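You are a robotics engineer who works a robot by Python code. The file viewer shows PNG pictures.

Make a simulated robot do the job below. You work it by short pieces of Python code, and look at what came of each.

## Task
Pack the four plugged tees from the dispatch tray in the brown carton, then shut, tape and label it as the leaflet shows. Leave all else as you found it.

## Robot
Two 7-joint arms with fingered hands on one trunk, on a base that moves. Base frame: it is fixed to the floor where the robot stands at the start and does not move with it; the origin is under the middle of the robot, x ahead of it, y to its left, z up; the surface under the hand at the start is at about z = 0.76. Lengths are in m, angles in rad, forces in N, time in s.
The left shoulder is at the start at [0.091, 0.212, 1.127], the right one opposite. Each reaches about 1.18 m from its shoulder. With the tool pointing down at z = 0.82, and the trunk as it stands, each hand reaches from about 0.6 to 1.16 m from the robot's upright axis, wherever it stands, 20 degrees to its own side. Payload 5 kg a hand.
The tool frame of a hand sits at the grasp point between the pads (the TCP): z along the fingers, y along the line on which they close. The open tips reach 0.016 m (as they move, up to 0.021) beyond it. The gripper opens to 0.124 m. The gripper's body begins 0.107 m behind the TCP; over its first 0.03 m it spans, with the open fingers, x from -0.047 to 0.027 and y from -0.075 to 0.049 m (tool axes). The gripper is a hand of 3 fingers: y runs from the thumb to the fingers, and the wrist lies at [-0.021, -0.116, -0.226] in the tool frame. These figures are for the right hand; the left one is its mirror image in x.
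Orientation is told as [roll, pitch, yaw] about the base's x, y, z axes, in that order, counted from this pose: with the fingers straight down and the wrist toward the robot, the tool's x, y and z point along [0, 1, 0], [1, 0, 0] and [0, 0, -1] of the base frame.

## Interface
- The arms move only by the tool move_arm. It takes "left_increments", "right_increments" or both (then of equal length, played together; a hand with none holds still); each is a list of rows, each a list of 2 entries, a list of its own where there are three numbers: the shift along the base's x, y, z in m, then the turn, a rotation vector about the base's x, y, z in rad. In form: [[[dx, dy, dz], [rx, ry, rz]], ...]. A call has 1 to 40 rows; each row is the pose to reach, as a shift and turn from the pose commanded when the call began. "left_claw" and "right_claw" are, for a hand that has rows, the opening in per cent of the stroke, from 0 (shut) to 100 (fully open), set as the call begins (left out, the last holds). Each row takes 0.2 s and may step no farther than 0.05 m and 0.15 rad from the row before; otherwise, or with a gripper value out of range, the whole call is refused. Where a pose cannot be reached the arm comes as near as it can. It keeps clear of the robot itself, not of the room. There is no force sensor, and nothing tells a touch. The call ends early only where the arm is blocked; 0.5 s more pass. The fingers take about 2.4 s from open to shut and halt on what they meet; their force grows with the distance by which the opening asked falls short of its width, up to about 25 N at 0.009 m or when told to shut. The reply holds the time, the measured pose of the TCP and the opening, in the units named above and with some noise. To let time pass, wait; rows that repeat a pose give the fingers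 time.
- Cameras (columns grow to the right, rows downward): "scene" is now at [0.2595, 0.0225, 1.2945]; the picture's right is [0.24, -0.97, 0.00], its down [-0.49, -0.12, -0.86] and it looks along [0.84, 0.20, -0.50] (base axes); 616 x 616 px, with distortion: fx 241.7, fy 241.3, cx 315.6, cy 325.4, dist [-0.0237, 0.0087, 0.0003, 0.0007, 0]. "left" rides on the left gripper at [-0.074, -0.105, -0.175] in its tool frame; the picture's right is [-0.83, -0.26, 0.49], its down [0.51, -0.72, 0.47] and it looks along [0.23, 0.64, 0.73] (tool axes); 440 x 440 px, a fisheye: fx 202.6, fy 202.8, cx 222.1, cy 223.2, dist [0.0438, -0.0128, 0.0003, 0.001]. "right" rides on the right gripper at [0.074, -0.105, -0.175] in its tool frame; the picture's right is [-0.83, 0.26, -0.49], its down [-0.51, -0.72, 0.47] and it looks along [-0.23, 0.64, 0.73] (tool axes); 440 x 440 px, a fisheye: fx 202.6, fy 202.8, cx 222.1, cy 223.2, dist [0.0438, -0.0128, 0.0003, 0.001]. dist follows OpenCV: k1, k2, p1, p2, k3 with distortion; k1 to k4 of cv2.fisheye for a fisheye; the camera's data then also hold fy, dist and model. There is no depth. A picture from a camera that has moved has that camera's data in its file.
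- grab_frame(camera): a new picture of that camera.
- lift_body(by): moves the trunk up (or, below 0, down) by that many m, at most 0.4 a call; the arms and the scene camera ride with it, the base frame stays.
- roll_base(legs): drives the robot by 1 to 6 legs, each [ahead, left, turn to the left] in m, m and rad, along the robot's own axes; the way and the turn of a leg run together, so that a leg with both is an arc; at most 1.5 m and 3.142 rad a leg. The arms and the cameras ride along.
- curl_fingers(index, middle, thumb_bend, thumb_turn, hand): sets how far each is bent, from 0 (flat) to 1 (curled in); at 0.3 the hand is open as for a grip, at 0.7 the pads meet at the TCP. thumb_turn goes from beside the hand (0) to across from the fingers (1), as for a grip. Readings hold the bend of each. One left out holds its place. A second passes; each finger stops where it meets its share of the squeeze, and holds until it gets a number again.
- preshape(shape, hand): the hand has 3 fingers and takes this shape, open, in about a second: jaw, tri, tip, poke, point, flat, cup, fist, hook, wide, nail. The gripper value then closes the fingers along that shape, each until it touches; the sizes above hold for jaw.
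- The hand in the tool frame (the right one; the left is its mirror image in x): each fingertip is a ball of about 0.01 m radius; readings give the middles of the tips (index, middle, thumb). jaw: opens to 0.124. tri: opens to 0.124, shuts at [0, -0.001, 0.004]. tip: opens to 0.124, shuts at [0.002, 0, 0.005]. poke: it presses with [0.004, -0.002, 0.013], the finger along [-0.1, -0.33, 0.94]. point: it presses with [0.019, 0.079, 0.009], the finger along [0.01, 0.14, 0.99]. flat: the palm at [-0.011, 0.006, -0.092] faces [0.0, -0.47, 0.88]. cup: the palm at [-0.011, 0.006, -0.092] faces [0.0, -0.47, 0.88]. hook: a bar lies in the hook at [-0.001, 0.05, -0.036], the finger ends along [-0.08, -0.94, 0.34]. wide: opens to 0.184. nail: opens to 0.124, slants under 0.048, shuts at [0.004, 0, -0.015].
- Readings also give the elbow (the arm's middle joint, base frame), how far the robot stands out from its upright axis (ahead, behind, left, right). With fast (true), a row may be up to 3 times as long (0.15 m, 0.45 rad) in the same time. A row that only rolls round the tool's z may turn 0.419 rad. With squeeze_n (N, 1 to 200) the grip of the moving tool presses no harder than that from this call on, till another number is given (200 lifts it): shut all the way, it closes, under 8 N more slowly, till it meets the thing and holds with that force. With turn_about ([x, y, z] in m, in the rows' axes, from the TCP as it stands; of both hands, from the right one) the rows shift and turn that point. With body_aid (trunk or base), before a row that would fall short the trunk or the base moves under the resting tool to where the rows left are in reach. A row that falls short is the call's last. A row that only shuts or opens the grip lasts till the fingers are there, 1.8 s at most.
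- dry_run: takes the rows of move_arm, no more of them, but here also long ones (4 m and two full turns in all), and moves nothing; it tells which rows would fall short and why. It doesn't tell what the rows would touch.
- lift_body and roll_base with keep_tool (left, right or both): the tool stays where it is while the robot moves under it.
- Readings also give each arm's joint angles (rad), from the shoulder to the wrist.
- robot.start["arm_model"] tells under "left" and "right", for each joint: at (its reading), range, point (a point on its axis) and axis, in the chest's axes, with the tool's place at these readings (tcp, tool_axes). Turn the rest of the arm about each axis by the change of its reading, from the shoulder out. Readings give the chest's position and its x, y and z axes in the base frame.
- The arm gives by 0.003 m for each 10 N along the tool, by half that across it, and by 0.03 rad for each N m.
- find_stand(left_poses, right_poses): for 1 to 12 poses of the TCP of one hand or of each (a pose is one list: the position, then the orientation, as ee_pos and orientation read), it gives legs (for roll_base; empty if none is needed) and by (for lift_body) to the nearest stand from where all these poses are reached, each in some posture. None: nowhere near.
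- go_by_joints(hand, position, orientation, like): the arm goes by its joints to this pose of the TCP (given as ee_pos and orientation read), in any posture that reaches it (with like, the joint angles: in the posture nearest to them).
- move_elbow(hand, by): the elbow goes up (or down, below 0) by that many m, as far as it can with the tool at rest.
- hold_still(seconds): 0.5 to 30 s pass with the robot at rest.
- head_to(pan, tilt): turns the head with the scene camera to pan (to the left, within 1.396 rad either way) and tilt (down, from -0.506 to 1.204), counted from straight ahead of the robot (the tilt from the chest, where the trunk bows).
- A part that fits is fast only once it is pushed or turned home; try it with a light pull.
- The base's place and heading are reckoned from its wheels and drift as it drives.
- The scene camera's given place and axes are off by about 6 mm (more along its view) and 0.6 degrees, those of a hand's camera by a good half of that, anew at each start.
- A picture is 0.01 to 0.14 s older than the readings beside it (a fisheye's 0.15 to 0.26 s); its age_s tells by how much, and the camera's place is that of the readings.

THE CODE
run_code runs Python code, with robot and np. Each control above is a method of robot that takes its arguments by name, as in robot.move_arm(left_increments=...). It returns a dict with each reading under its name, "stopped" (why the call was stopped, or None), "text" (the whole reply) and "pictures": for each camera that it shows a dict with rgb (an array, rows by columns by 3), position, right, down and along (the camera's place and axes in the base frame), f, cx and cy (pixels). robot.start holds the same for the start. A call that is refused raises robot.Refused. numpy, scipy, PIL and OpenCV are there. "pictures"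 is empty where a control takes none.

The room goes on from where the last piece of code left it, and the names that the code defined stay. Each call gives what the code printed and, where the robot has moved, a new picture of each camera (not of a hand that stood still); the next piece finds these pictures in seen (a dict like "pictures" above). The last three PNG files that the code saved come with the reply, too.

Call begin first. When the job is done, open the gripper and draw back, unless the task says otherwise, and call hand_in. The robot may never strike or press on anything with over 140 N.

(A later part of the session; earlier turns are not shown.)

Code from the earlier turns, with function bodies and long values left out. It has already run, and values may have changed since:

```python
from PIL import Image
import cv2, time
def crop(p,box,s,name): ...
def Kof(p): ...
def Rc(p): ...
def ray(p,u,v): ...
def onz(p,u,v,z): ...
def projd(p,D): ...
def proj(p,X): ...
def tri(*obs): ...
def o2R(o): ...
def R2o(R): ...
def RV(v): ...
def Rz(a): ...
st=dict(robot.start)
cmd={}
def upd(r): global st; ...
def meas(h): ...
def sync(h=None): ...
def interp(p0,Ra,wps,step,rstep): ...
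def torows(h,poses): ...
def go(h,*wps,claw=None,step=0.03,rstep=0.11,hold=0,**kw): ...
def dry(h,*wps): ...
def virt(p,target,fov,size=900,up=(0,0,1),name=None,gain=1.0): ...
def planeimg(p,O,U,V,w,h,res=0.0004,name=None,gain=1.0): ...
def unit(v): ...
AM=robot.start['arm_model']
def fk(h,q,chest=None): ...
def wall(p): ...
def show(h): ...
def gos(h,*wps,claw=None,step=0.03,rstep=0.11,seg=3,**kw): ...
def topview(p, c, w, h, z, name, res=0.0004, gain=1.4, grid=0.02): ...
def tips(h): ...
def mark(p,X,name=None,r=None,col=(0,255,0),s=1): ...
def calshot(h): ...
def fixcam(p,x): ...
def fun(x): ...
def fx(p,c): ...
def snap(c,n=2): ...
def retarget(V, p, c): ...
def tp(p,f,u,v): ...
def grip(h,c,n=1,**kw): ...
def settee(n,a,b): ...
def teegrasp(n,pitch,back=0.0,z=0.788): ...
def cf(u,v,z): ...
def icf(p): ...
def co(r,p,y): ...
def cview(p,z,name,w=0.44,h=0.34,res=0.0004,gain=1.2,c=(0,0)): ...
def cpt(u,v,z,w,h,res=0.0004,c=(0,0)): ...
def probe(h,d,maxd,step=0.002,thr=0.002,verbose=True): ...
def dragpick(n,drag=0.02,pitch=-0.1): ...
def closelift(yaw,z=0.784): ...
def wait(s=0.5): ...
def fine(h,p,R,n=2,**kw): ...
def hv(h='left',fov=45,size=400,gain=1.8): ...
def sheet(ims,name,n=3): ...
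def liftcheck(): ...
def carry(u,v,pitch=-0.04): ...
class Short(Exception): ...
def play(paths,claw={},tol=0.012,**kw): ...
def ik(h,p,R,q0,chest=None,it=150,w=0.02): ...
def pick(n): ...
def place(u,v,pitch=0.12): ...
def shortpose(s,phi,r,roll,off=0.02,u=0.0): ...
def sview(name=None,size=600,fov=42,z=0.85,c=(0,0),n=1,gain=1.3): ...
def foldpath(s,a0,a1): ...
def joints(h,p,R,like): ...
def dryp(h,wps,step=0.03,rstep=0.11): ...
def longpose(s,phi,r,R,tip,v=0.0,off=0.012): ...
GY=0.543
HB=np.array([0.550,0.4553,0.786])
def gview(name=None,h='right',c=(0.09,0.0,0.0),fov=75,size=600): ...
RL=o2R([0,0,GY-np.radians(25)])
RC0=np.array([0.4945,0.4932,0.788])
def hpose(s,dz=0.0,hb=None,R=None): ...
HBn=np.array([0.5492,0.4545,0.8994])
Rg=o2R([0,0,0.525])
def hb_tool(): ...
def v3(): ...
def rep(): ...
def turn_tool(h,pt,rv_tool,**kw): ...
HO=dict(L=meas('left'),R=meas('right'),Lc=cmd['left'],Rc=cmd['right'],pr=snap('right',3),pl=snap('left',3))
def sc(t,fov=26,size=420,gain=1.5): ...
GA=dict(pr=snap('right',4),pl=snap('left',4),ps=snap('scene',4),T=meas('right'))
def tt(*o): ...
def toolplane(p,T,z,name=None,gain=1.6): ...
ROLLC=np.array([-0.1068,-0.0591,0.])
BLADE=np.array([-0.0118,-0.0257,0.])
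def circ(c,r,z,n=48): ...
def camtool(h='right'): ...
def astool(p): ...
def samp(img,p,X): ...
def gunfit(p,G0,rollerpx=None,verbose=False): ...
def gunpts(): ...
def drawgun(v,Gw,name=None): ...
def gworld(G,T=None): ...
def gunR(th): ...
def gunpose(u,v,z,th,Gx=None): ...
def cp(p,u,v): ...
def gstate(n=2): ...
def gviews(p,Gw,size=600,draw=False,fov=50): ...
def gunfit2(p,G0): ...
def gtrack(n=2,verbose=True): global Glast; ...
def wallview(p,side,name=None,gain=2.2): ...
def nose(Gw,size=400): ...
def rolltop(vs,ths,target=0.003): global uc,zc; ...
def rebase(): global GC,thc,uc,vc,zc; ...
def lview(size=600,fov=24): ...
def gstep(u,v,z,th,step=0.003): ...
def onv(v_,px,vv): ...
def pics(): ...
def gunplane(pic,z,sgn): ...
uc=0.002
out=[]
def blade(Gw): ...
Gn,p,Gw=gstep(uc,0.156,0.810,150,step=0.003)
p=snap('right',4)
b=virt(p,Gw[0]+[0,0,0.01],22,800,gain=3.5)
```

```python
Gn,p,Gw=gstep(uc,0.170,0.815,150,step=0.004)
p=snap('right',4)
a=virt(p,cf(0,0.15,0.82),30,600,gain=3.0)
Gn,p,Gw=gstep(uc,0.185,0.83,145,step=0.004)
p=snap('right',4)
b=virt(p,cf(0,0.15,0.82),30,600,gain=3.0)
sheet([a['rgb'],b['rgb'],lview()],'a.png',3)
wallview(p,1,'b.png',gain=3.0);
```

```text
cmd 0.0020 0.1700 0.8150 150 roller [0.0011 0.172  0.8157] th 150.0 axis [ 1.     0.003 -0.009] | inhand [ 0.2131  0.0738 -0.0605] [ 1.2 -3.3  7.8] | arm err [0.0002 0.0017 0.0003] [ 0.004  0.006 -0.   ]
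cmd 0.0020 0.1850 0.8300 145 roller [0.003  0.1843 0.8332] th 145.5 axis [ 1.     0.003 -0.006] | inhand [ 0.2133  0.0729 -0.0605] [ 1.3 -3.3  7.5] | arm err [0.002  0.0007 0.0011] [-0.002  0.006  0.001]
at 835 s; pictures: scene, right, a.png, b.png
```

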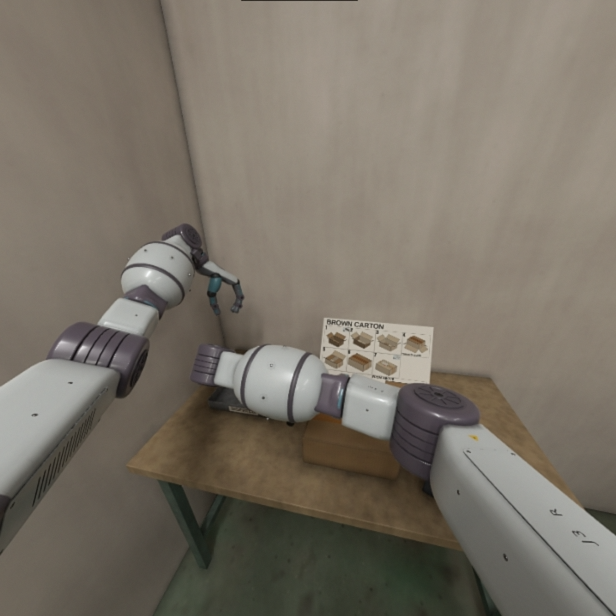

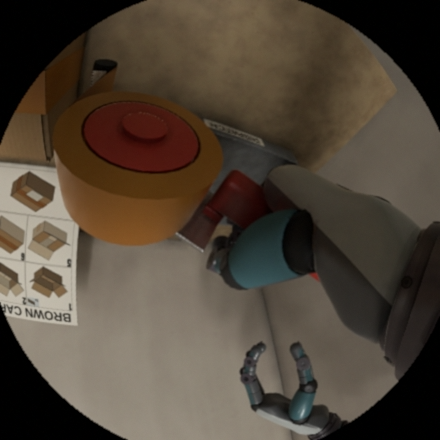

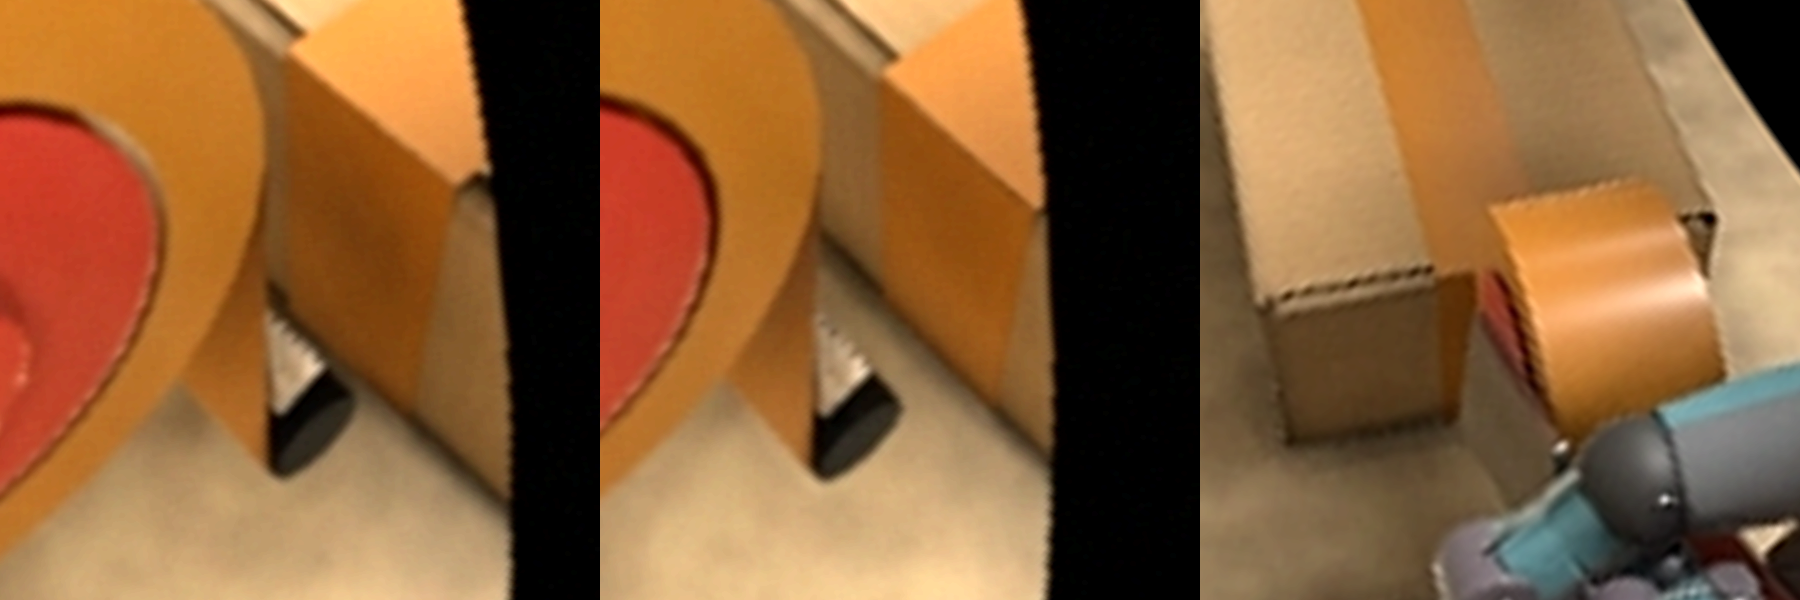

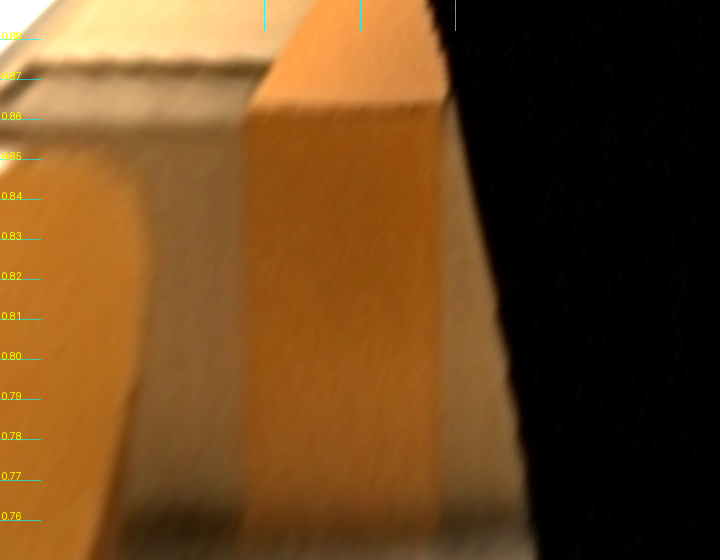

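```python
for k,v_ in HO.items():
    if not (isinstance(v_,dict) and 'rgb' in v_): print(k,v_)
print('HB',HB,'HBn',HBn,'GY',GY,'RC0',RC0); print(R2o(Rg),R2o(RL))
print(st['right_bend'],st['right_fingertips'])
for k,v_ in GA.items():
    if not (isinstance(v_,dict) and 'rgb' in v_): print(k,v_)
sheet([cv2.resize(HO[k]['rgb'],(700,700)) for k in ('pr','pl')],'a.png',2)
```

```text
L (array([0.4959, 0.4939, 0.9051]), array([[-0.1058,  0.9944,  0.0035],
       [ 0.9944,  0.1058, -0.0047],
       [-0.005 ,  0.003 , -1.    ]]))
R (array([0.569 , 0.4094, 0.8313]), array([[-0.3921,  0.9198,  0.0168],
       [ 0.9199,  0.3921,  0.0039],
       [-0.003 ,  0.017 , -0.9999]]))
Lc (array([0.4935, 0.4911, 0.903 ]), array([[-0.1065,  0.9943,  0.    ],
       [ 0.9943,  0.1065,  0.    ],
       [ 0.    ,  0.    , -1.    ]]))
Rc (array([0.5659, 0.4116, 0.831 ]), array([[-0.3663,  0.9305,  0.    ],
       [ 0.9305,  0.3663,  0.    ],
       [ 0.    ,  0.    , -1.    ]]))
HB [0.55   0.4553 0.786 ] HBn [0.5492 0.4545 0.8994] GY 0.543 RC0 [0.4945 0.4932 0.788 ]
[0.    0.    0.525] [0.     0.     0.1067]
[0.95, 1.0, 0.84, 0.92] [[0.0092, -0.0057, -0.0614], [-0.0144, -0.0081, -0.0697], [0.0132, 0.0149, -0.0109]]
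T (array([0.5707, 0.4096, 0.8305]), array([[-0.3671,  0.9301,  0.0107],
       [ 0.93  ,  0.3672, -0.0162],
       [-0.019 ,  0.004 , -0.9998]]))
at 835 s; pictures: a.png
```

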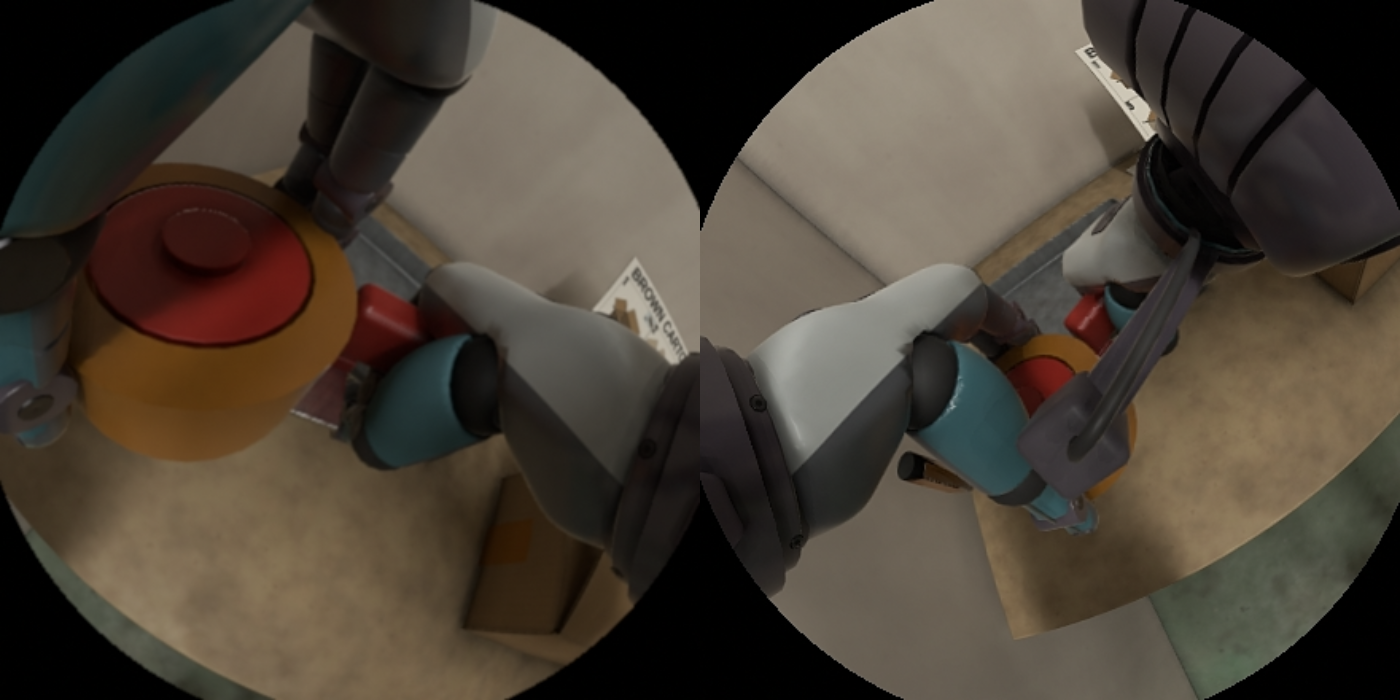

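```python
Gn,p,Gw=gstate(3); GC=Gn
GYt=0.534; RGt=o2R([0,0,GYt]); DZ=0.115
def flatpose(G,dz=DZ,off=(0,0,0)):
    ro=RC0+[0,0,dz]+np.array(off)-RGt@np.r_[ROLLC[:2],0]
    R=RGt@G[1].T; return ro-R@G[0],R
PT,RT=flatpose(GC); print(PT,R2o(RT))
wps=[gunpose(0.0,0.19,0.92,135,GC),gunpose(0.0,0.17,0.95,100,GC)]
Pm,Rm=wps[-1]; print(Pm,R2o(Rm))
wps+= [(np.array([0.62,0.25,1.05]),RT),(PT+[0.0,-0.04,0.12],RT),(PT,RT)]
ps=interp(*cmd['right'],wps,0.04,0.14)
q=np.array(st['right_joint angles']); 
for i,(P,R) in enumerate(ps):
    q,e,pts=ik('right',P,R,q,it=40)
    ro=P+R@GC[0]; rl=ro+R@GC[1]@np.r_[ROLLC[:2],0]
    if i%2==0: print(i,P.round(2),'roller',icf(ro).round(2),'roll',icf(rl).round(2),q.round(2),'e %.4f'%e,'elb',pts[3].round(2))
dryp('right',wps)
print(AM['right']['range'])
```

```text
roller [0.003  0.1843 0.8331] th 145.5 axis [ 1.     0.003 -0.006] | inhand [ 0.2133  0.0729 -0.0606] [ 1.3 -3.3  7.5] | arm err [0.002  0.0007 0.0011] [-0.002  0.006  0.001]
[0.5644 0.4064 0.8287] [ 0.0559 -0.0264  0.6647]
[0.697  0.2462 1.1713] [-1.5066  0.3051  1.7765]
0 [0.67 0.41 1.03] roller [0.   0.19 0.86] roll [0.   0.23 0.97] [ 1.79 -0.11 -1.48  1.39  0.39 -1.26 -1.23] e 0.0000 elb [ 0.46 -0.11  1.13]
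2 [0.67 0.39 1.1 ] roller [-0.    0.19  0.92] roll [-0.    0.22  1.04] [ 1.83 -0.05 -1.38  1.49  0.43 -1.27 -1.2 ] e 0.0000 elb [ 0.48 -0.13  1.15]
4 [0.68 0.33 1.13] roller [-0.    0.18  0.92] roll [0.   0.18 1.04] [ 1.77  0.11 -1.29  1.68  0.38 -1.17 -1.07] e 0.0000 elb [ 0.49 -0.21  1.12]
6 [0.69 0.28 1.16] roller [-0.    0.17  0.94] roll [0.   0.15 1.06] [ 1.69  0.25 -1.18  1.82  0.34 -1.06 -0.95] e 0.0000 elb [ 0.48 -0.28  1.09]
8 [0.69 0.25 1.16] roller [-0.02  0.19  0.95] roll [-0.02  0.14  1.06] [ 1.62  0.27 -1.09  1.87  0.3  -1.07 -0.8 ] e 0.0000 elb [ 0.47 -0.29  1.06]
10 [0.68 0.25 1.15] roller [-0.06  0.24  0.96] roll [-0.04  0.17  1.06] [ 1.57  0.2  -1.03  1.86  0.28 -1.23 -0.63] e 0.0000 elb [ 0.46 -0.26  1.05]
12 [0.67 0.25 1.13] roller [-0.09  0.28  0.98] roll [-0.06  0.2   1.07] [ 1.54  0.13 -0.97  1.83  0.27 -1.36 -0.45] e 0.0000 elb [ 0.45 -0.23  1.03]
14 [0.66 0.25 1.11] roller [-0.1   0.33  1.01] roll [-0.08  0.23  1.08] [ 1.51  0.07 -0.91  1.8   0.27 -1.47 -0.28] e 0.0000 elb [ 0.44 -0.2   1.02]
16 [0.65 0.25 1.1 ] roller [-0.1   0.36  1.04] roll [-0.08  0.25  1.09] [ 1.48  0.02 -0.84  1.76  0.29 -1.57 -0.11] e 0.0000 elb [ 0.44 -0.18  1.01]
18 [0.64 0.25 1.08] roller [-0.09  0.38  1.07] roll [-0.08  0.27  1.1 ] [ 1.45 -0.02 -0.78  1.73  0.32 -1.64  0.06] e 0.0000 elb [ 0.43 -0.17  1.  ]
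20 [0.63 0.25 1.07] roller [-0.07  0.4   1.1 ] roll [-0.07  0.28  1.12] [ 1.42 -0.05 -0.72  1.7   0.36 -1.7   0.23] e 0.0000 elb [ 0.42 -0.15  0.99]
22 [0.62 0.25 1.05] roller [-0.04  0.4   1.12] roll [-0.05  0.28  1.12] [ 1.38 -0.07 -0.65  1.68  0.41 -1.74  0.41] e 0.0000 elb [ 0.4  -0.15  0.97]
24 [0.6  0.3  1.01] roller [-0.05  0.45  1.08] roll [-0.07  0.33  1.08] [ 1.36 -0.1  -0.75  1.63  0.37 -1.67  0.48] e 0.0000 elb [ 0.39 -0.13  0.96]
26 [0.58 0.34 0.97] roller [-0.06  0.5   1.04] roll [-0.08  0.38  1.04] [ 1.34 -0.14 -0.84  1.57  0.33 -1.59  0.55] e 0.0000 elb [ 0.38 -0.12  0.96]
28 [0.56 0.38 0.92] roller [-0.07  0.54  0.99] roll [-0.09  0.41  0.99] [ 1.32 -0.16 -0.92  1.49  0.3  -1.49  0.59] e 0.0000 elb [ 0.37 -0.11  0.95]
30 [0.56 0.4  0.86] roller [-0.06  0.56  0.93] roll [-0.08  0.43  0.93] [ 1.29 -0.16 -0.98  1.4   0.28 -1.38  0.62] e 0.0000 elb [ 0.36 -0.1   0.94]
right every row is in reach
[[-1.15192, 2.96706], [-0.40143, 2.56563], [-2.56563, 2.56563], [0.03491, 2.51327], [-2.86234, 2.86234], [-2.00713, 2.00713], [-3.00197, 3.00197]]
at 835 s; pictures: scene
```

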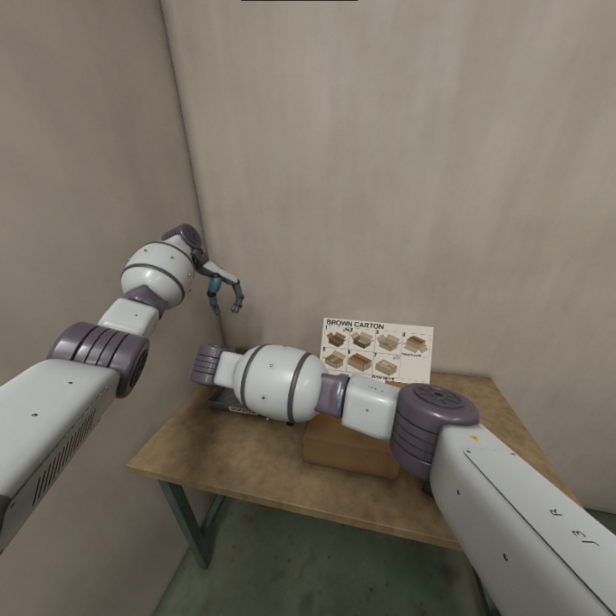

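```python
go('right',wps[0],wps[1],(np.array([0.62,0.25,1.01]),RT),step=0.02,rstep=0.07)
wait(0.5); show('right')
Gn,p,Gw=gstate(3)
s=snap('scene',4)
cview(s,0.865,'a.png',w=0.4,h=0.3,res=0.0004,gain=1.4)
sheet([virt(s,cf(0,0,0.83),30,800,gain=1.4)['rgb'],virt(snap('left',3),cf(0,0,0.83),36,800,gain=1.6)['rgb']],'b.png',2)
```

```text
right [0.6206 0.2496 1.0114] [ 0.06  -0.029  0.662] w 0.0398 err [ 0.0006 -0.0004  0.0014] q [1.464, 0.094, -0.876, 1.681, 0.578, -1.58, 0.604] elb [0.4382, -0.2171, 1.0026] 
roller [-0.0412  0.3989  1.0844] th 0.4 axis [ 0.012 -0.002 -1.   ] | inhand [ 0.2148  0.0668 -0.0583] [ 0.9 -3.9  5.8] | arm err [ 0.0005 -0.0005  0.0014] [ 0.005 -0.    -0.003]
at 846 s; pictures: scene, right, a.png, b.png
```

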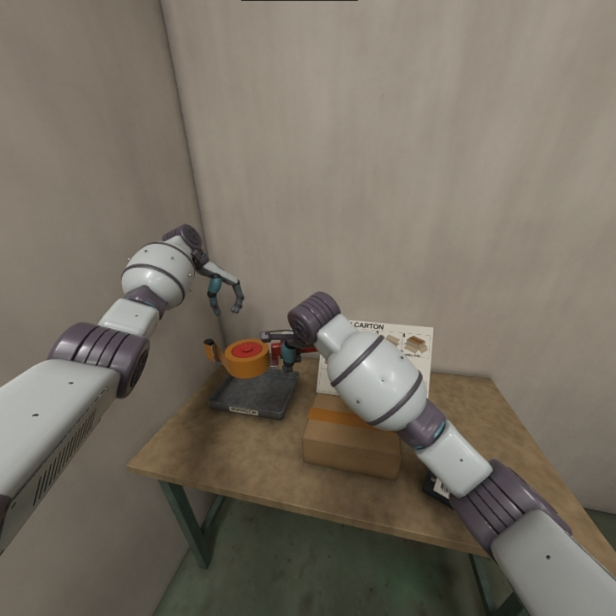

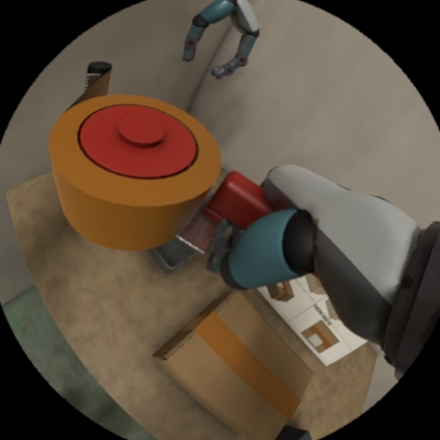

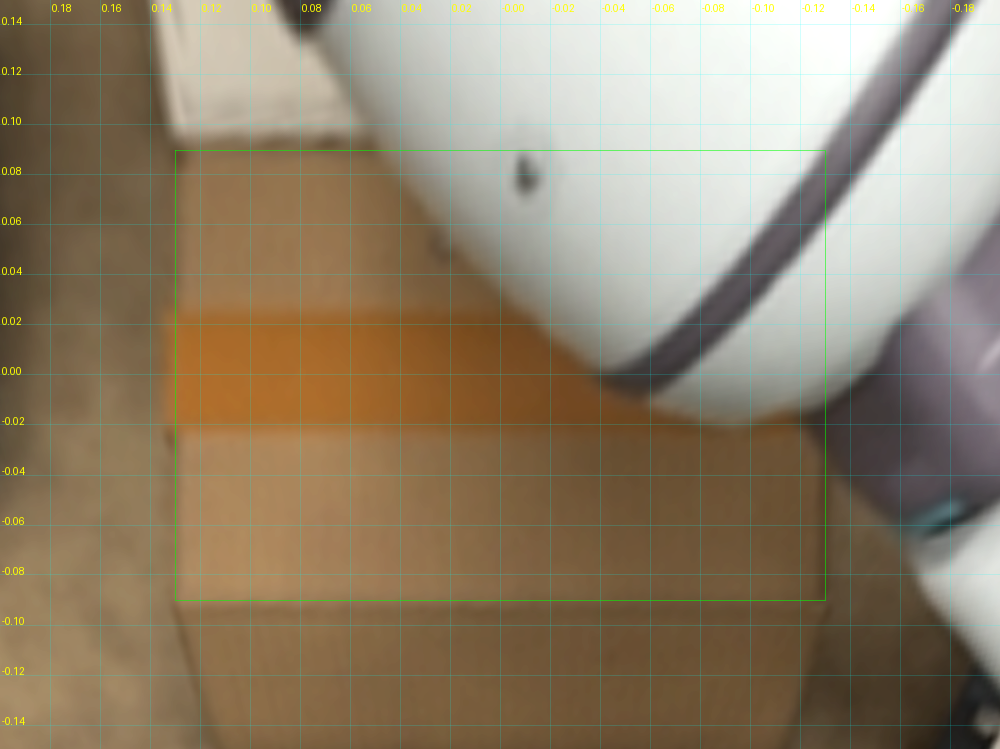

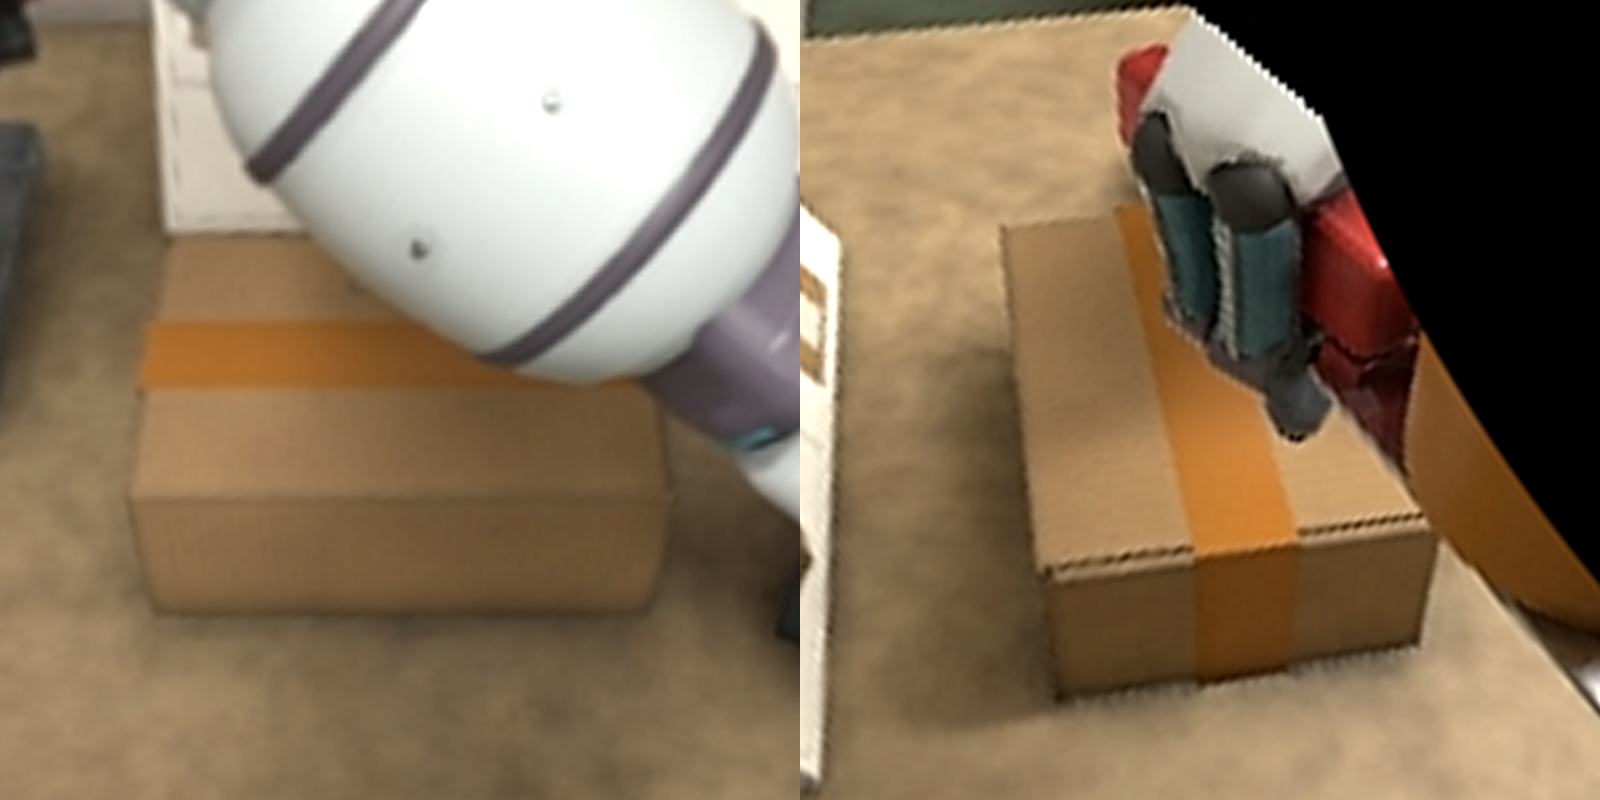

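```python
DZ=0.125
GC=Gn; PT,RT=flatpose(GC,DZ); print(PT,R2o(RT))
go('right',(PT+[0.0,-0.03,0.08],RT),(PT,RT),step=0.02,rstep=0.07); wait(0.5)
Gn,p,Gw=gstate(3)
rcw=Gw[0]+Gw[1]@np.r_[ROLLC[:2],0]; print('roll centre',rcw.round(4),'roller',Gw[0].round(4),R2o(Gw[1]))
show('right')
upd(robot.preshape(shape='wide',hand='left')); print(grip('left',72,3)); print(st['left_fingertips'])
RL2=o2R([0,0,0.2])
q=np.array(st['left_joint angles'])
for P,R in interp(*cmd['left'],[(np.array([0.6,0.53,1.07]),RL2),(rcw+[0,0,0.11],RL2),(rcw,RL2)],0.04,0.14):
    q,e,pts=ik('left',P,R,q,it=40); print(P.round(2),q.round(2),'e %.4f'%e,'elb',pts[3].round(2),'wall %.3f'%wall(pts[3]))
Image.fromarray(drawgun(virt(p,rcw,70,700,gain=1.6),Gw)).save('a.png')
```

```text
[0.5634 0.4071 0.839 ] [ 0.0674 -0.0199  0.6354]
roller [-0.0631  0.5649  0.9124] th 0.0 axis [ 0.008  0.003 -1.   ] | inhand [ 0.2151  0.0664 -0.058 ] [ 0.7 -4.   5.7] | arm err [-0.0001  0.     -0.0007] [ 0.002 -0.003 -0.003]
roll centre [0.4943 0.4932 0.9119] roller [0.491  0.6152 0.9124] [-0.0003 -0.008   0.5324]
right [0.5633 0.4071 0.8383] [ 0.068 -0.024  0.632] w 0.0403 err [-0.0001 -0.     -0.0007] q [1.674, -0.049, -1.517, 1.353, 0.656, -1.14, 1.089] elb [0.4543, -0.1369, 1.0757] 
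0.1309
[[-0.0085, 0.0763, 0.0022], [0.0153, 0.0754, 0.0025], [0.0001, -0.0764, 0.0001]]
[0.72 0.56 1.1 ] [ 1.66  0.63 -0.32  0.99  0.95 -1.69 -0.45] e 0.0000 elb [0.27 0.48 1.13] wall 0.231
[0.69 0.55 1.09] [ 1.53  0.7  -0.28  1.22  0.95 -1.68 -0.26] e 0.0000 elb [0.24 0.5  1.09] wall 0.206
[0.66 0.54 1.08] [ 1.42  0.75 -0.25  1.41  0.93 -1.65 -0.09] e 0.0000 elb [0.2  0.51 1.07] wall 0.184
[0.63 0.54 1.08] [ 1.31  0.81 -0.22  1.57  0.89 -1.64  0.08] e 0.0000 elb [0.16 0.53 1.05] wall 0.165
[0.6  0.53 1.07] [ 1.21  0.86 -0.18  1.71  0.85 -1.62  0.24] e 0.0000 elb [0.13 0.54 1.03] wall 0.148
[0.57 0.52 1.06] [ 1.13  0.9  -0.15  1.8   0.87 -1.61  0.28] e 0.0000 elb [0.1  0.54 1.03] wall 0.135
[0.55 0.51 1.05] [ 1.04  0.94 -0.11  1.88  0.9  -1.6   0.32] e 0.0000 elb [0.07 0.55 1.02] wall 0.123
[0.52 0.5  1.03] [ 0.94  0.97 -0.06  1.95  0.92 -1.58  0.36] e 0.0000 elb [0.03 0.56 1.02] wall 0.111
[0.49 0.49 1.02] [ 0.84  1.01 -0.01  2.02  0.94 -1.55  0.4 ] e 0.0000 elb [0.   0.56 1.02] wall 0.100
[0.49 0.49 0.99] [ 0.77  1.   -0.01  2.02  0.91 -1.48  0.4 ] e 0.0000 elb [-0.01  0.56  1.01] wall 0.102
[0.49 0.49 0.95] [ 0.7   0.99 -0.01  2.01  0.87 -1.42  0.39] e 0.0000 elb [-0.02  0.55  1.  ] wall 0.105
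[0.49 0.49 0.91] [ 0.65  0.97 -0.02  2.    0.83 -1.36  0.39] e 0.0000 elb [-0.04  0.55  0.99] wall 0.110
at 853 s; pictures: scene, right, left, a.png
```

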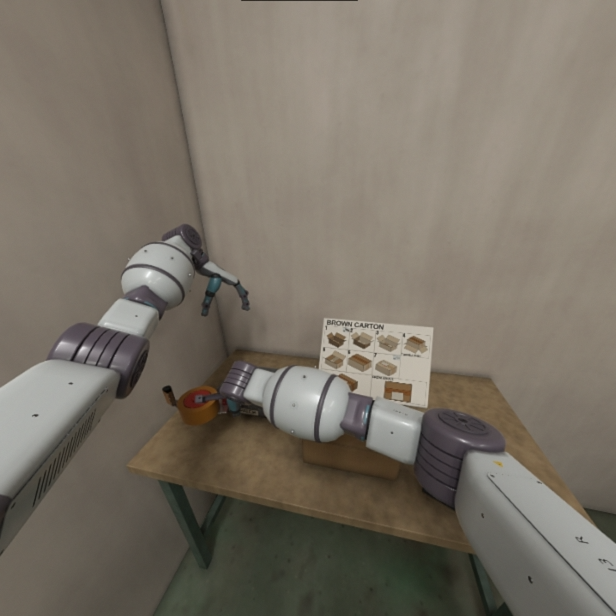

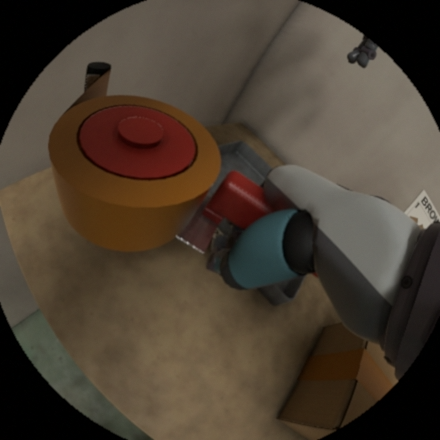

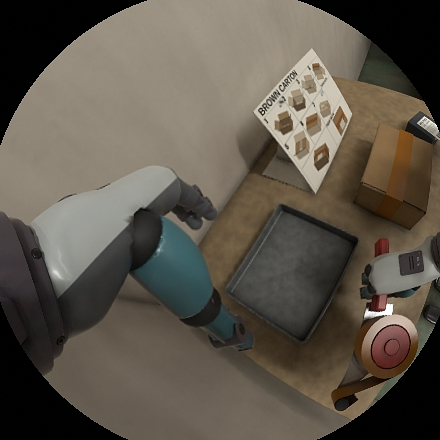

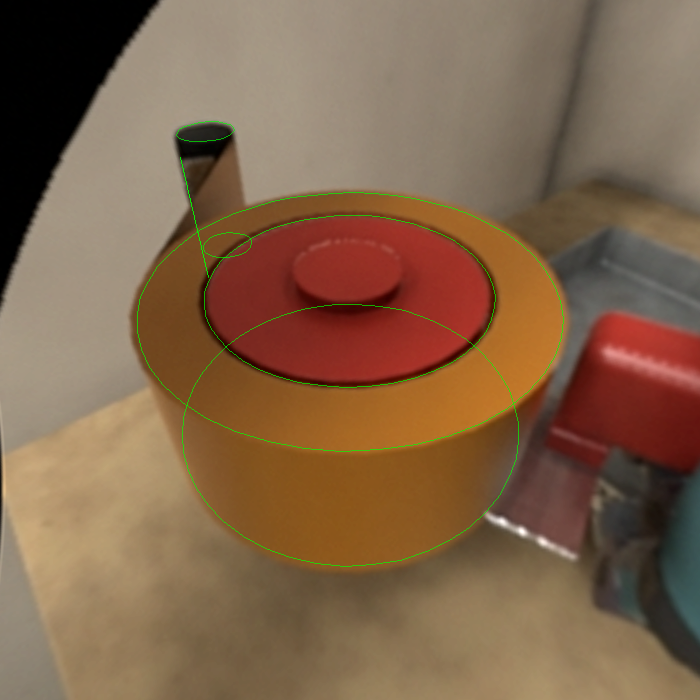

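```python
def parts(h,P,R):
    m=1 if h=='right' else -1
    def seg(a,b,n=6): return np.linspace(np.array(a)*[m,1,1],np.array(b)*[m,1,1],n)@R.T+P
    d={'cam':(seg([0.074,-0.105,-0.175],[0.074,-0.105,-0.175],1),0.028),'strut':(seg([0.074,-0.105,-0.175],[0.0,-0.06,-0.17]),0.01),
       'wrist':(seg([-0.011,-0.03,-0.12],[-0.021,-0.116,-0.226]),0.048)}
    if h=='left':
        d['thumb']=(np.vstack([seg([0,-0.045,-0.11],[0,-0.085,-0.05]),seg([0,-0.085,-0.05],[0,-0.078,0])]),0.018)
        d['fing']=(np.vstack([seg([x,0.05,-0.1],[x,0.09,-0.05]) for x in (0.012,-0.018)]+[seg([x,0.09,-0.05],[x,0.078,0]) for x in (0.009,-0.016)]),0.012)
    else:
        d['fing']=(np.vstack([seg([0.018,0.04,-0.1],[0.018,0.065,-0.04]),seg([0.018,0.065,-0.04],[0.01,0.03,-0.02])]),0.013)
    return d
def clear(TL,TR,top=4):
    A=parts('left',*TL);B=parts('right',*TR)
    o=[(round(np.linalg.norm(a[:,None]-b[None],axis=2).min()-ra-rb,3),ka,kb) for ka,(a,ra) in A.items() for kb,(b,rb) in B.items()]
    return sorted(o)[:top]
print('old',clear(HO['L'],HO['R']))
TR=meas('right')
for y in (0.107,0.2):
    for dz in (0.16,0.11,0.06,0): print(y,dz,clear((rcw+[0,0,dz],o2R([0,0,y])),TR))
```

```text
old [(np.float64(-0.002), 'wrist', 'cam'), (np.float64(0.007), 'thumb', 'cam'), (np.float64(0.016), 'wrist', 'strut'), (np.float64(0.022), 'cam', 'wrist')]
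0.107 0.16 [(np.float64(0.065), 'thumb', 'cam'), (np.float64(0.083), 'thumb', 'strut'), (np.float64(0.108), 'fing', 'wrist'), (np.float64(0.118), 'fing', 'fing')]
0.107 0.11 [(np.float64(0.049), 'thumb', 'cam'), (np.float64(0.067), 'thumb', 'strut'), (np.float64(0.074), 'fing', 'fing'), (np.float64(0.079), 'fing', 'wrist')]
0.107 0.06 [(np.float64(0.04), 'fing', 'fing'), (np.float64(0.05), 'thumb', 'cam'), (np.float64(0.059), 'wrist', 'cam'), (np.float64(0.064), 'fing', 'wrist')]
0.107 0 [(np.float64(0.026), 'fing', 'fing'), (np.float64(0.028), 'cam', 'cam'), (np.float64(0.037), 'wrist', 'cam'), (np.float64(0.046), 'cam', 'strut')]
0.2 0.16 [(np.float64(0.058), 'thumb', 'cam'), (np.float64(0.076), 'thumb', 'strut'), (np.float64(0.114), 'fing', 'wrist'), (np.float64(0.115), 'thumb', 'wrist')]
0.2 0.11 [(np.float64(0.042), 'thumb', 'cam'), (np.float64(0.06), 'thumb', 'strut'), (np.float64(0.078), 'fing', 'fing'), (np.float64(0.086), 'fing', 'wrist')]
0.2 0.06 [(np.float64(0.042), 'thumb', 'cam'), (np.float64(0.046), 'fing', 'fing'), (np.float64(0.057), 'wrist', 'cam'), (np.float64(0.06), 'thumb', 'strut')]
0.2 0 [(np.float64(0.023), 'cam', 'cam'), (np.float64(0.032), 'fing', 'fing'), (np.float64(0.034), 'wrist', 'cam'), (np.float64(0.041), 'cam', 'strut')]
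at 853 s; pictures: none, as the robot has not moved
```

```python
RL2=o2R([0,0,0.13])
print(gos('left',(np.array([0.65,0.55,1.08]),RL2),seg=2)); show('left')
upd(robot.move_elbow(hand='left',by=-0.12)); show('left')
print(gos('left',(np.array([0.58,0.53,1.07]),RL2),step=0.025,seg=1)); show('left')
if wall(st['left_elbow'])<0.19:
    upd(robot.move_elbow(hand='left',by=-0.06)); show('left')
print(gos('left',(rcw+[0,0,0.13],RL2),step=0.025,seg=1)); show('left')
```

```text
True
left [0.6535 0.5513 1.0812] [ 0.003 -0.001  0.129] w 0.1309 err [0.0035 0.0013 0.0012] q [1.339, 0.763, -0.201, 1.518, 0.808, -1.614, 0.07] elb [0.1777, 0.5136, 1.0446] wall 0.179 0.200
left [0.6522 0.5506 1.0814] [ 0.001 -0.001  0.129] w 0.1309 err [0.0022 0.0006 0.0014] q [1.349, 0.37, 0.248, 1.517, 0.326, -1.845, -0.293] elb [0.2764, 0.3857, 0.9879] wall 0.323 0.200
True
left [0.5826 0.5329 1.0701] [ 0.003 -0.002  0.129] w 0.1309 err [0.0026 0.0029 0.0001] q [1.225, 0.367, 0.319, 1.738, 0.36, -1.955, -0.279] elb [0.2441, 0.381, 0.946] wall 0.322 0.205
True
left [0.4959 0.4954 1.043 ] [ 0.005 -0.001  0.128] w 0.1309 err [0.0016 0.0022 0.0011] q [1.0, 0.469, 0.325, 2.007, 0.559, -1.991, -0.103] elb [0.1479, 0.4106, 0.8973] wall 0.278 0.229
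at 863 s; pictures: scene, left
```

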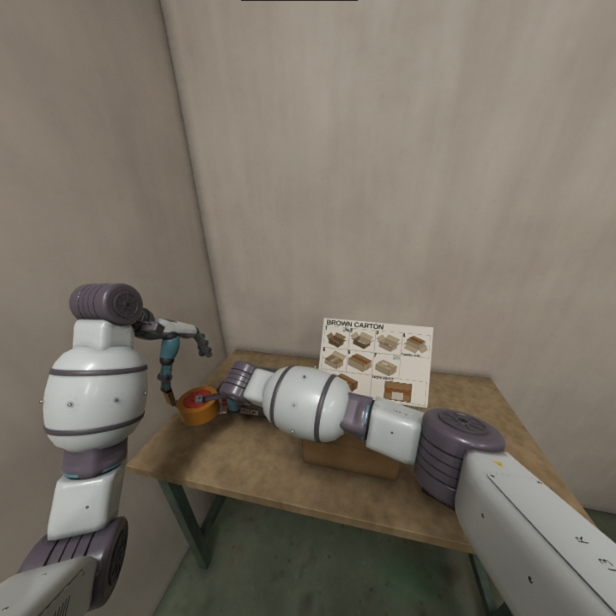

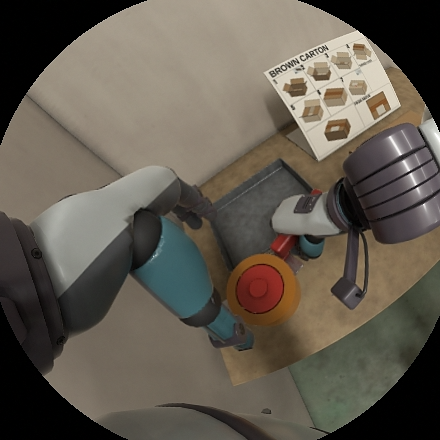

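```python
upd(robot.move_elbow(hand='left',by=0.03)); wait(0.5); show('left')
Gn,p,Gw=gstate(3); rcw=Gw[0]+Gw[1]@np.r_[ROLLC[:2],0]; print(rcw)
L=snap('left',3); a=drawgun(virt(L,rcw,50,700,up=(1,0,0),gain=1.5),Gw)
gl=rcw-0.0018*RL2[:,0]
print(gos('left',(gl+[0,0,0.06],RL2),step=0.015,seg=2)); fine('left',gl+[0,0,0.06],RL2); show('left')
sheet([a,cv2.resize(snap('right',2)['rgb'],(700,700))],'a.png',2)
```

```text
left [0.4957 0.4957 1.0433] [0.001 0.001 0.131] w 0.1309 err [0.0014 0.0025 0.0014] q [0.939, 0.66, 0.216, 2.004, 0.745, -1.864, 0.079] elb [0.0953, 0.4749, 0.9271] wall 0.205 0.227
roller [-0.0638  0.5644  0.9125] th 0.2 axis [ 0.012  0.001 -1.   ] | inhand [ 0.2151  0.066  -0.0579] [ 0.6 -4.1  5.6] | arm err [-0.0005 -0.0004 -0.0003] [ 0.002 -0.005 -0.004]
[0.4938 0.4926 0.9122]
True
left [0.4932 0.4906 0.9724] [0.001 0.001 0.131] w 0.1309 err [0.0005 0.0017 0.0009] q [0.777, 0.73, 0.169, 2.011, 0.777, -1.669, 0.136] elb [0.0322, 0.4876, 0.919] wall 0.181 0.232
at 868 s; pictures: scene, left, a.png
```

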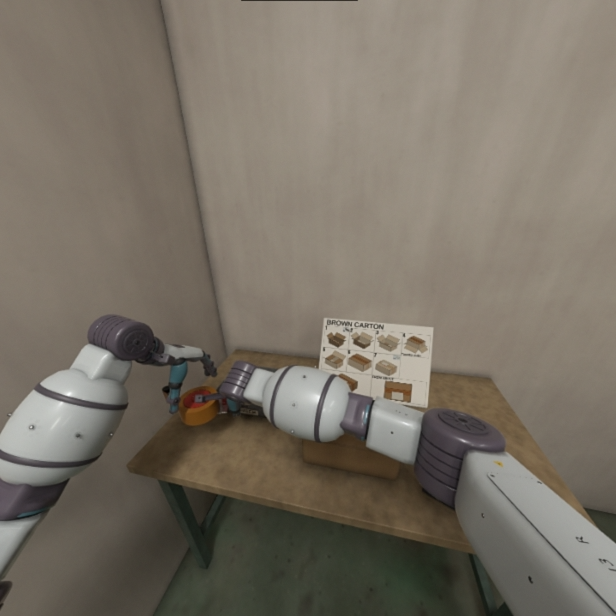

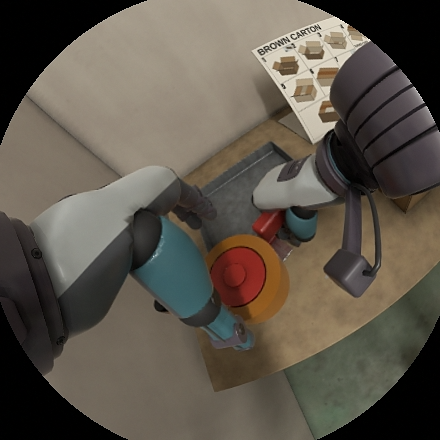

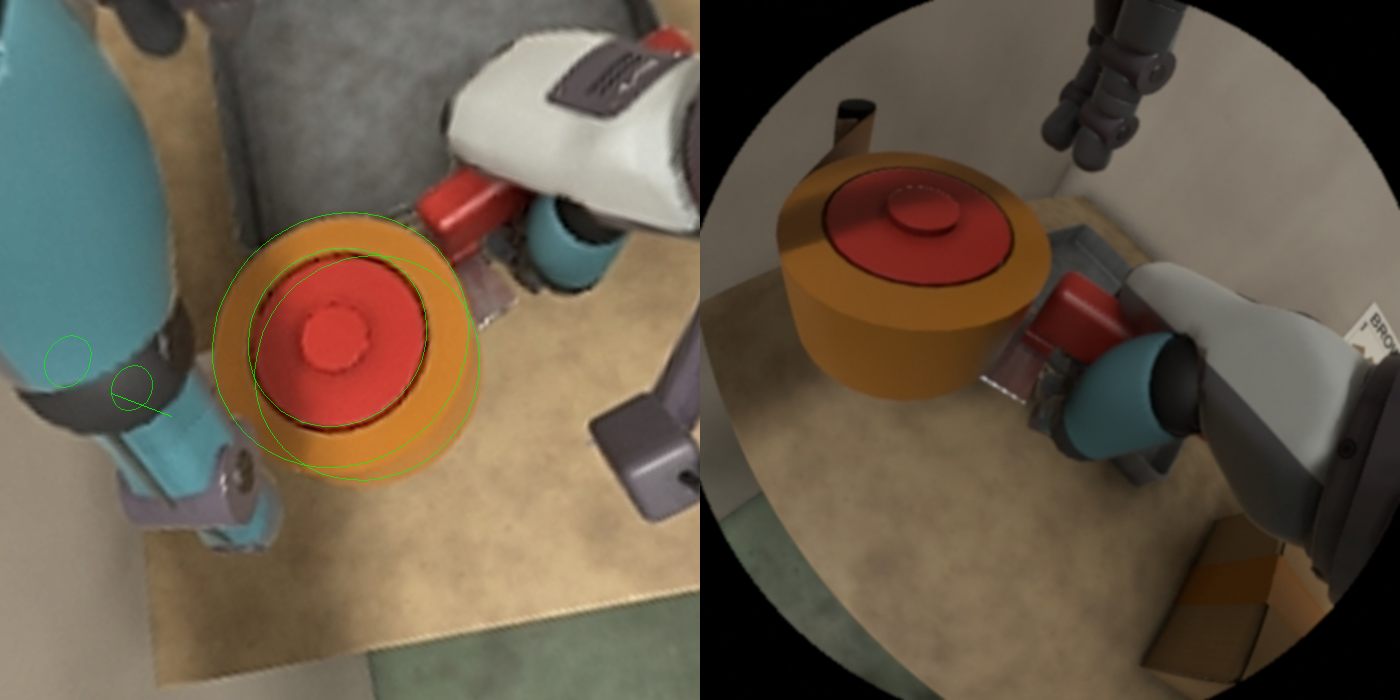

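```python
gl=rcw-0.0018*RL2[:,0]+[-0.001,0,0]
print(gos('left',(gl,RL2),step=0.012,seg=2)); fine('left',gl,RL2); show('left'); show('right')
print(grip('left',0,3)); wait(2.5); show('left'); show('right'); print(st['left_fingertips'])
Gn,p,Gw=gstate(3)
sheet([cv2.resize(snap(c,2)['rgb'],(700,700)) for c in ('left','right')],'a.png',2)
```

```text
True
left [0.4938 0.4912 0.9118] [0.001 0.001 0.131] w 0.1309 err [0.0016 0.0029 0.002 ] q [0.681, 0.696, 0.169, 1.988, 0.73, -1.562, 0.105] elb [0.006, 0.4712, 0.8959] wall 0.193 0.232
right [0.5629 0.4065 0.8387] [ 0.067 -0.025  0.631] w 0.0403 err [-0.0005 -0.0006 -0.0003] q [1.676, -0.049, -1.517, 1.354, 0.656, -1.141, 1.087] elb [0.4551, -0.1337, 1.0743] 
0.1167
left [0.4938 0.4913 0.9123] [0.001 0.001 0.131] w 0.1167 err [0.0016 0.003  0.0025] q [0.681, 0.698, 0.169, 1.988, 0.73, -1.564, 0.105] elb [0.006, 0.4712, 0.8959] wall 0.192 0.231
right [0.5631 0.4066 0.8383] [ 0.067 -0.025  0.632] w 0.0402 err [-0.0003 -0.0005 -0.0007] q [1.676, -0.051, -1.517, 1.353, 0.658, -1.14, 1.086] elb [0.452, -0.1367, 1.0775] 
[[-0.008, 0.0664, 0.005], [0.0171, 0.0589, 0.005], [-0.0002, -0.0686, 0.0032]]
roller [-0.0588  0.5667  0.9266] th -4.2 axis [ 0.075  0.099 -0.992] | inhand [ 0.2159  0.0719 -0.0722] [-4.9 -0.3  7.2] | arm err [-0.0003 -0.0004 -0.0007] [ 0.002 -0.005 -0.003]
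at 875 s; pictures: scene, left, a.png
```

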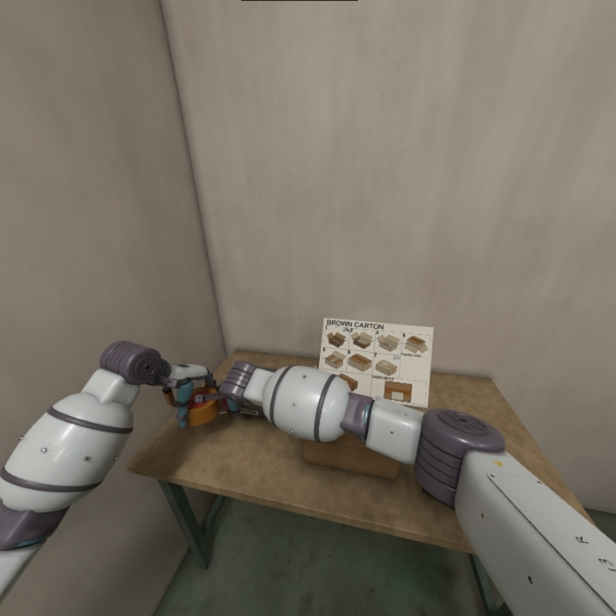

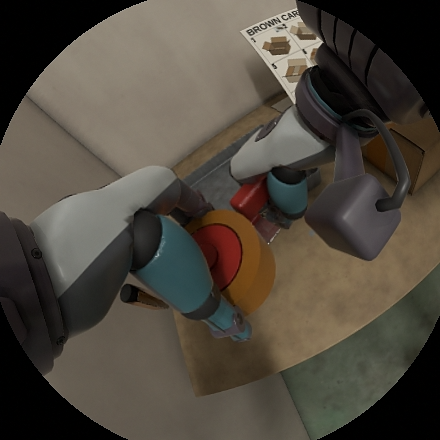

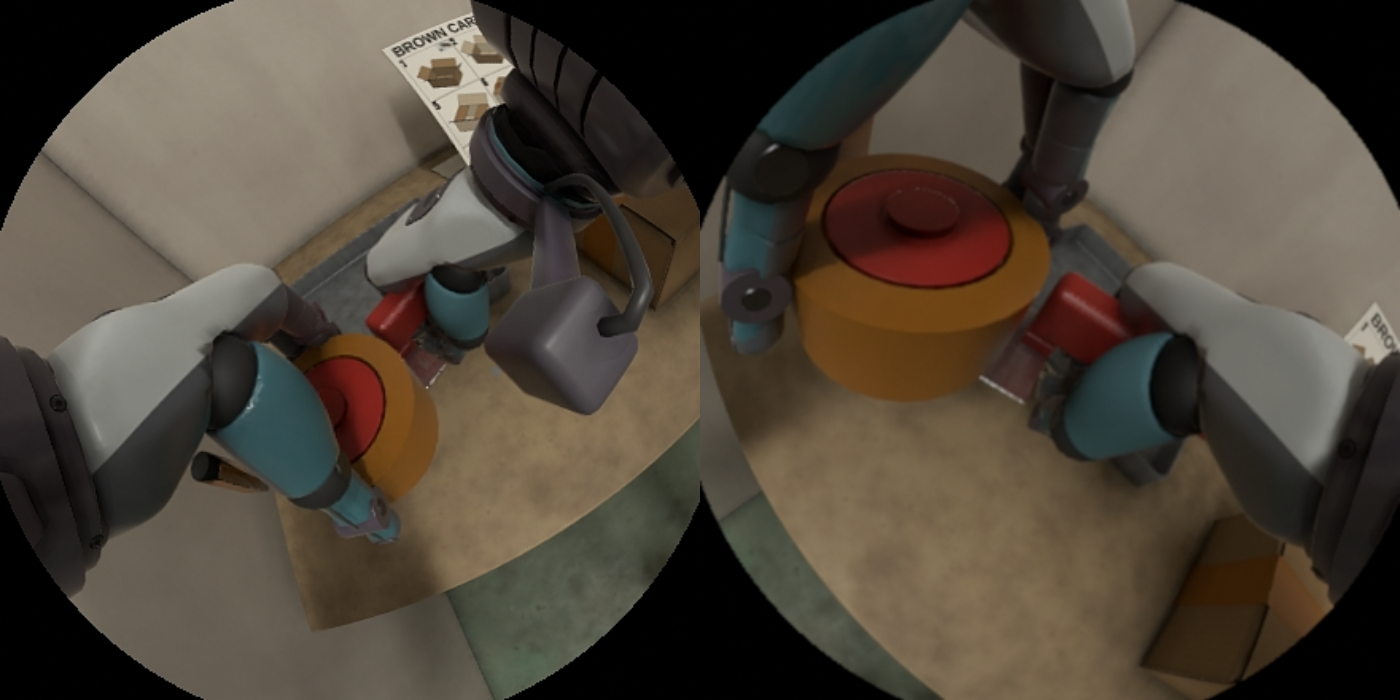

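```python
wait(1.0); print(st['left_grip_width'],st['left_fingertips'],st['left_bend'])
print(st['text'][:1500])
pr_=snap('right',3); pl_=snap('left',3)
T=tips('left'); print(T, [np.linalg.norm((t-rcw)[:2]).round(4) for t in T])
sheet([virt(pr_,T[2],40,600,gain=2.2)['rgb'],virt(pr_,T[0],40,600,gain=2.2)['rgb'],virt(pl_,T[2],40,600,up=(1,0,0),gain=2.0)['rgb'],virt(pl_,T[0],30,600,up=(1,0,0),gain=2.2)['rgb'],
 virt(HO['pl'],HO['L'][0]+HO['L'][1]@[0,-0.066,0.003],40,600,up=(1,0,0),gain=2.0)['rgb'],virt(HO['pl'],HO['L'][0]+HO['L'][1]@[-0.008,0.066,0.005],30,600,up=(1,0,0),gain=2.2)['rgb']],'a.png',2)
```

```text
0.117 [[-0.008, 0.0664, 0.005], [0.0171, 0.0589, 0.005], [-0.0002, -0.0686, 0.0032]] [0.33, 0.38, 0.34, 0.98]
time_s: 876.3
left_ee_pos: [0.4938, 0.4913, 0.9123]
left_orientation: [0.001, 0.001, 0.131]
left_grip_width: 0.117
left_shape: wide
left_bend: [0.33, 0.38, 0.34, 0.98]
left_fingertips: [[-0.008, 0.0664, 0.005], [0.0171, 0.0589, 0.005], [-0.0002, -0.0686, 0.0032]]
left_joint angles: [0.681, 0.698, 0.169, 1.988, 0.73, -1.564, 0.105]
left_elbow: [0.006, 0.4712, 0.8959]
right_ee_pos: [0.5631, 0.4066, 0.8383]
right_orientation: [0.065, -0.023, 0.635]
right_grip_width: 0.0402
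right_shape: fingers
right_bend: [0.95, 1.0, 0.84, 0.92]
right_fingertips: [[0.0083, -0.0062, -0.063], [-0.0144, -0.007, -0.0695], [0.0132, 0.0149, -0.0109]]
right_joint angles: [1.676, -0.051, -1.517, 1.353, 0.658, -1.14, 1.086]
right_elbow: [0.452, -0.1367, 1.0775]
trunk travel left (down, up): [-0.438, 0.125]
robot x, y, heading: [-0.0805, -0.0781, 0.185]
stands out: [0.782, 0.26, 0.609, 0.281]
chest position: [-0.0276, -0.0679, 1.253]
chest axes: [[0.8782, 0.1589, -0.4512], [-0.1781, 0.984, -0.0002], [0.4439, 0.0805, 0.8924]]
head pan, tilt: [0.199, 0.45]
[[0.5607 0.492  0.9072]
 [0.55   0.516  0.9073]
 [0.4258 0.4821 0.9092]] [np.float64(0.0669), np.float64(0.0608), np.float64(0.0688)]
at 876 s; pictures: scene, a.png
```

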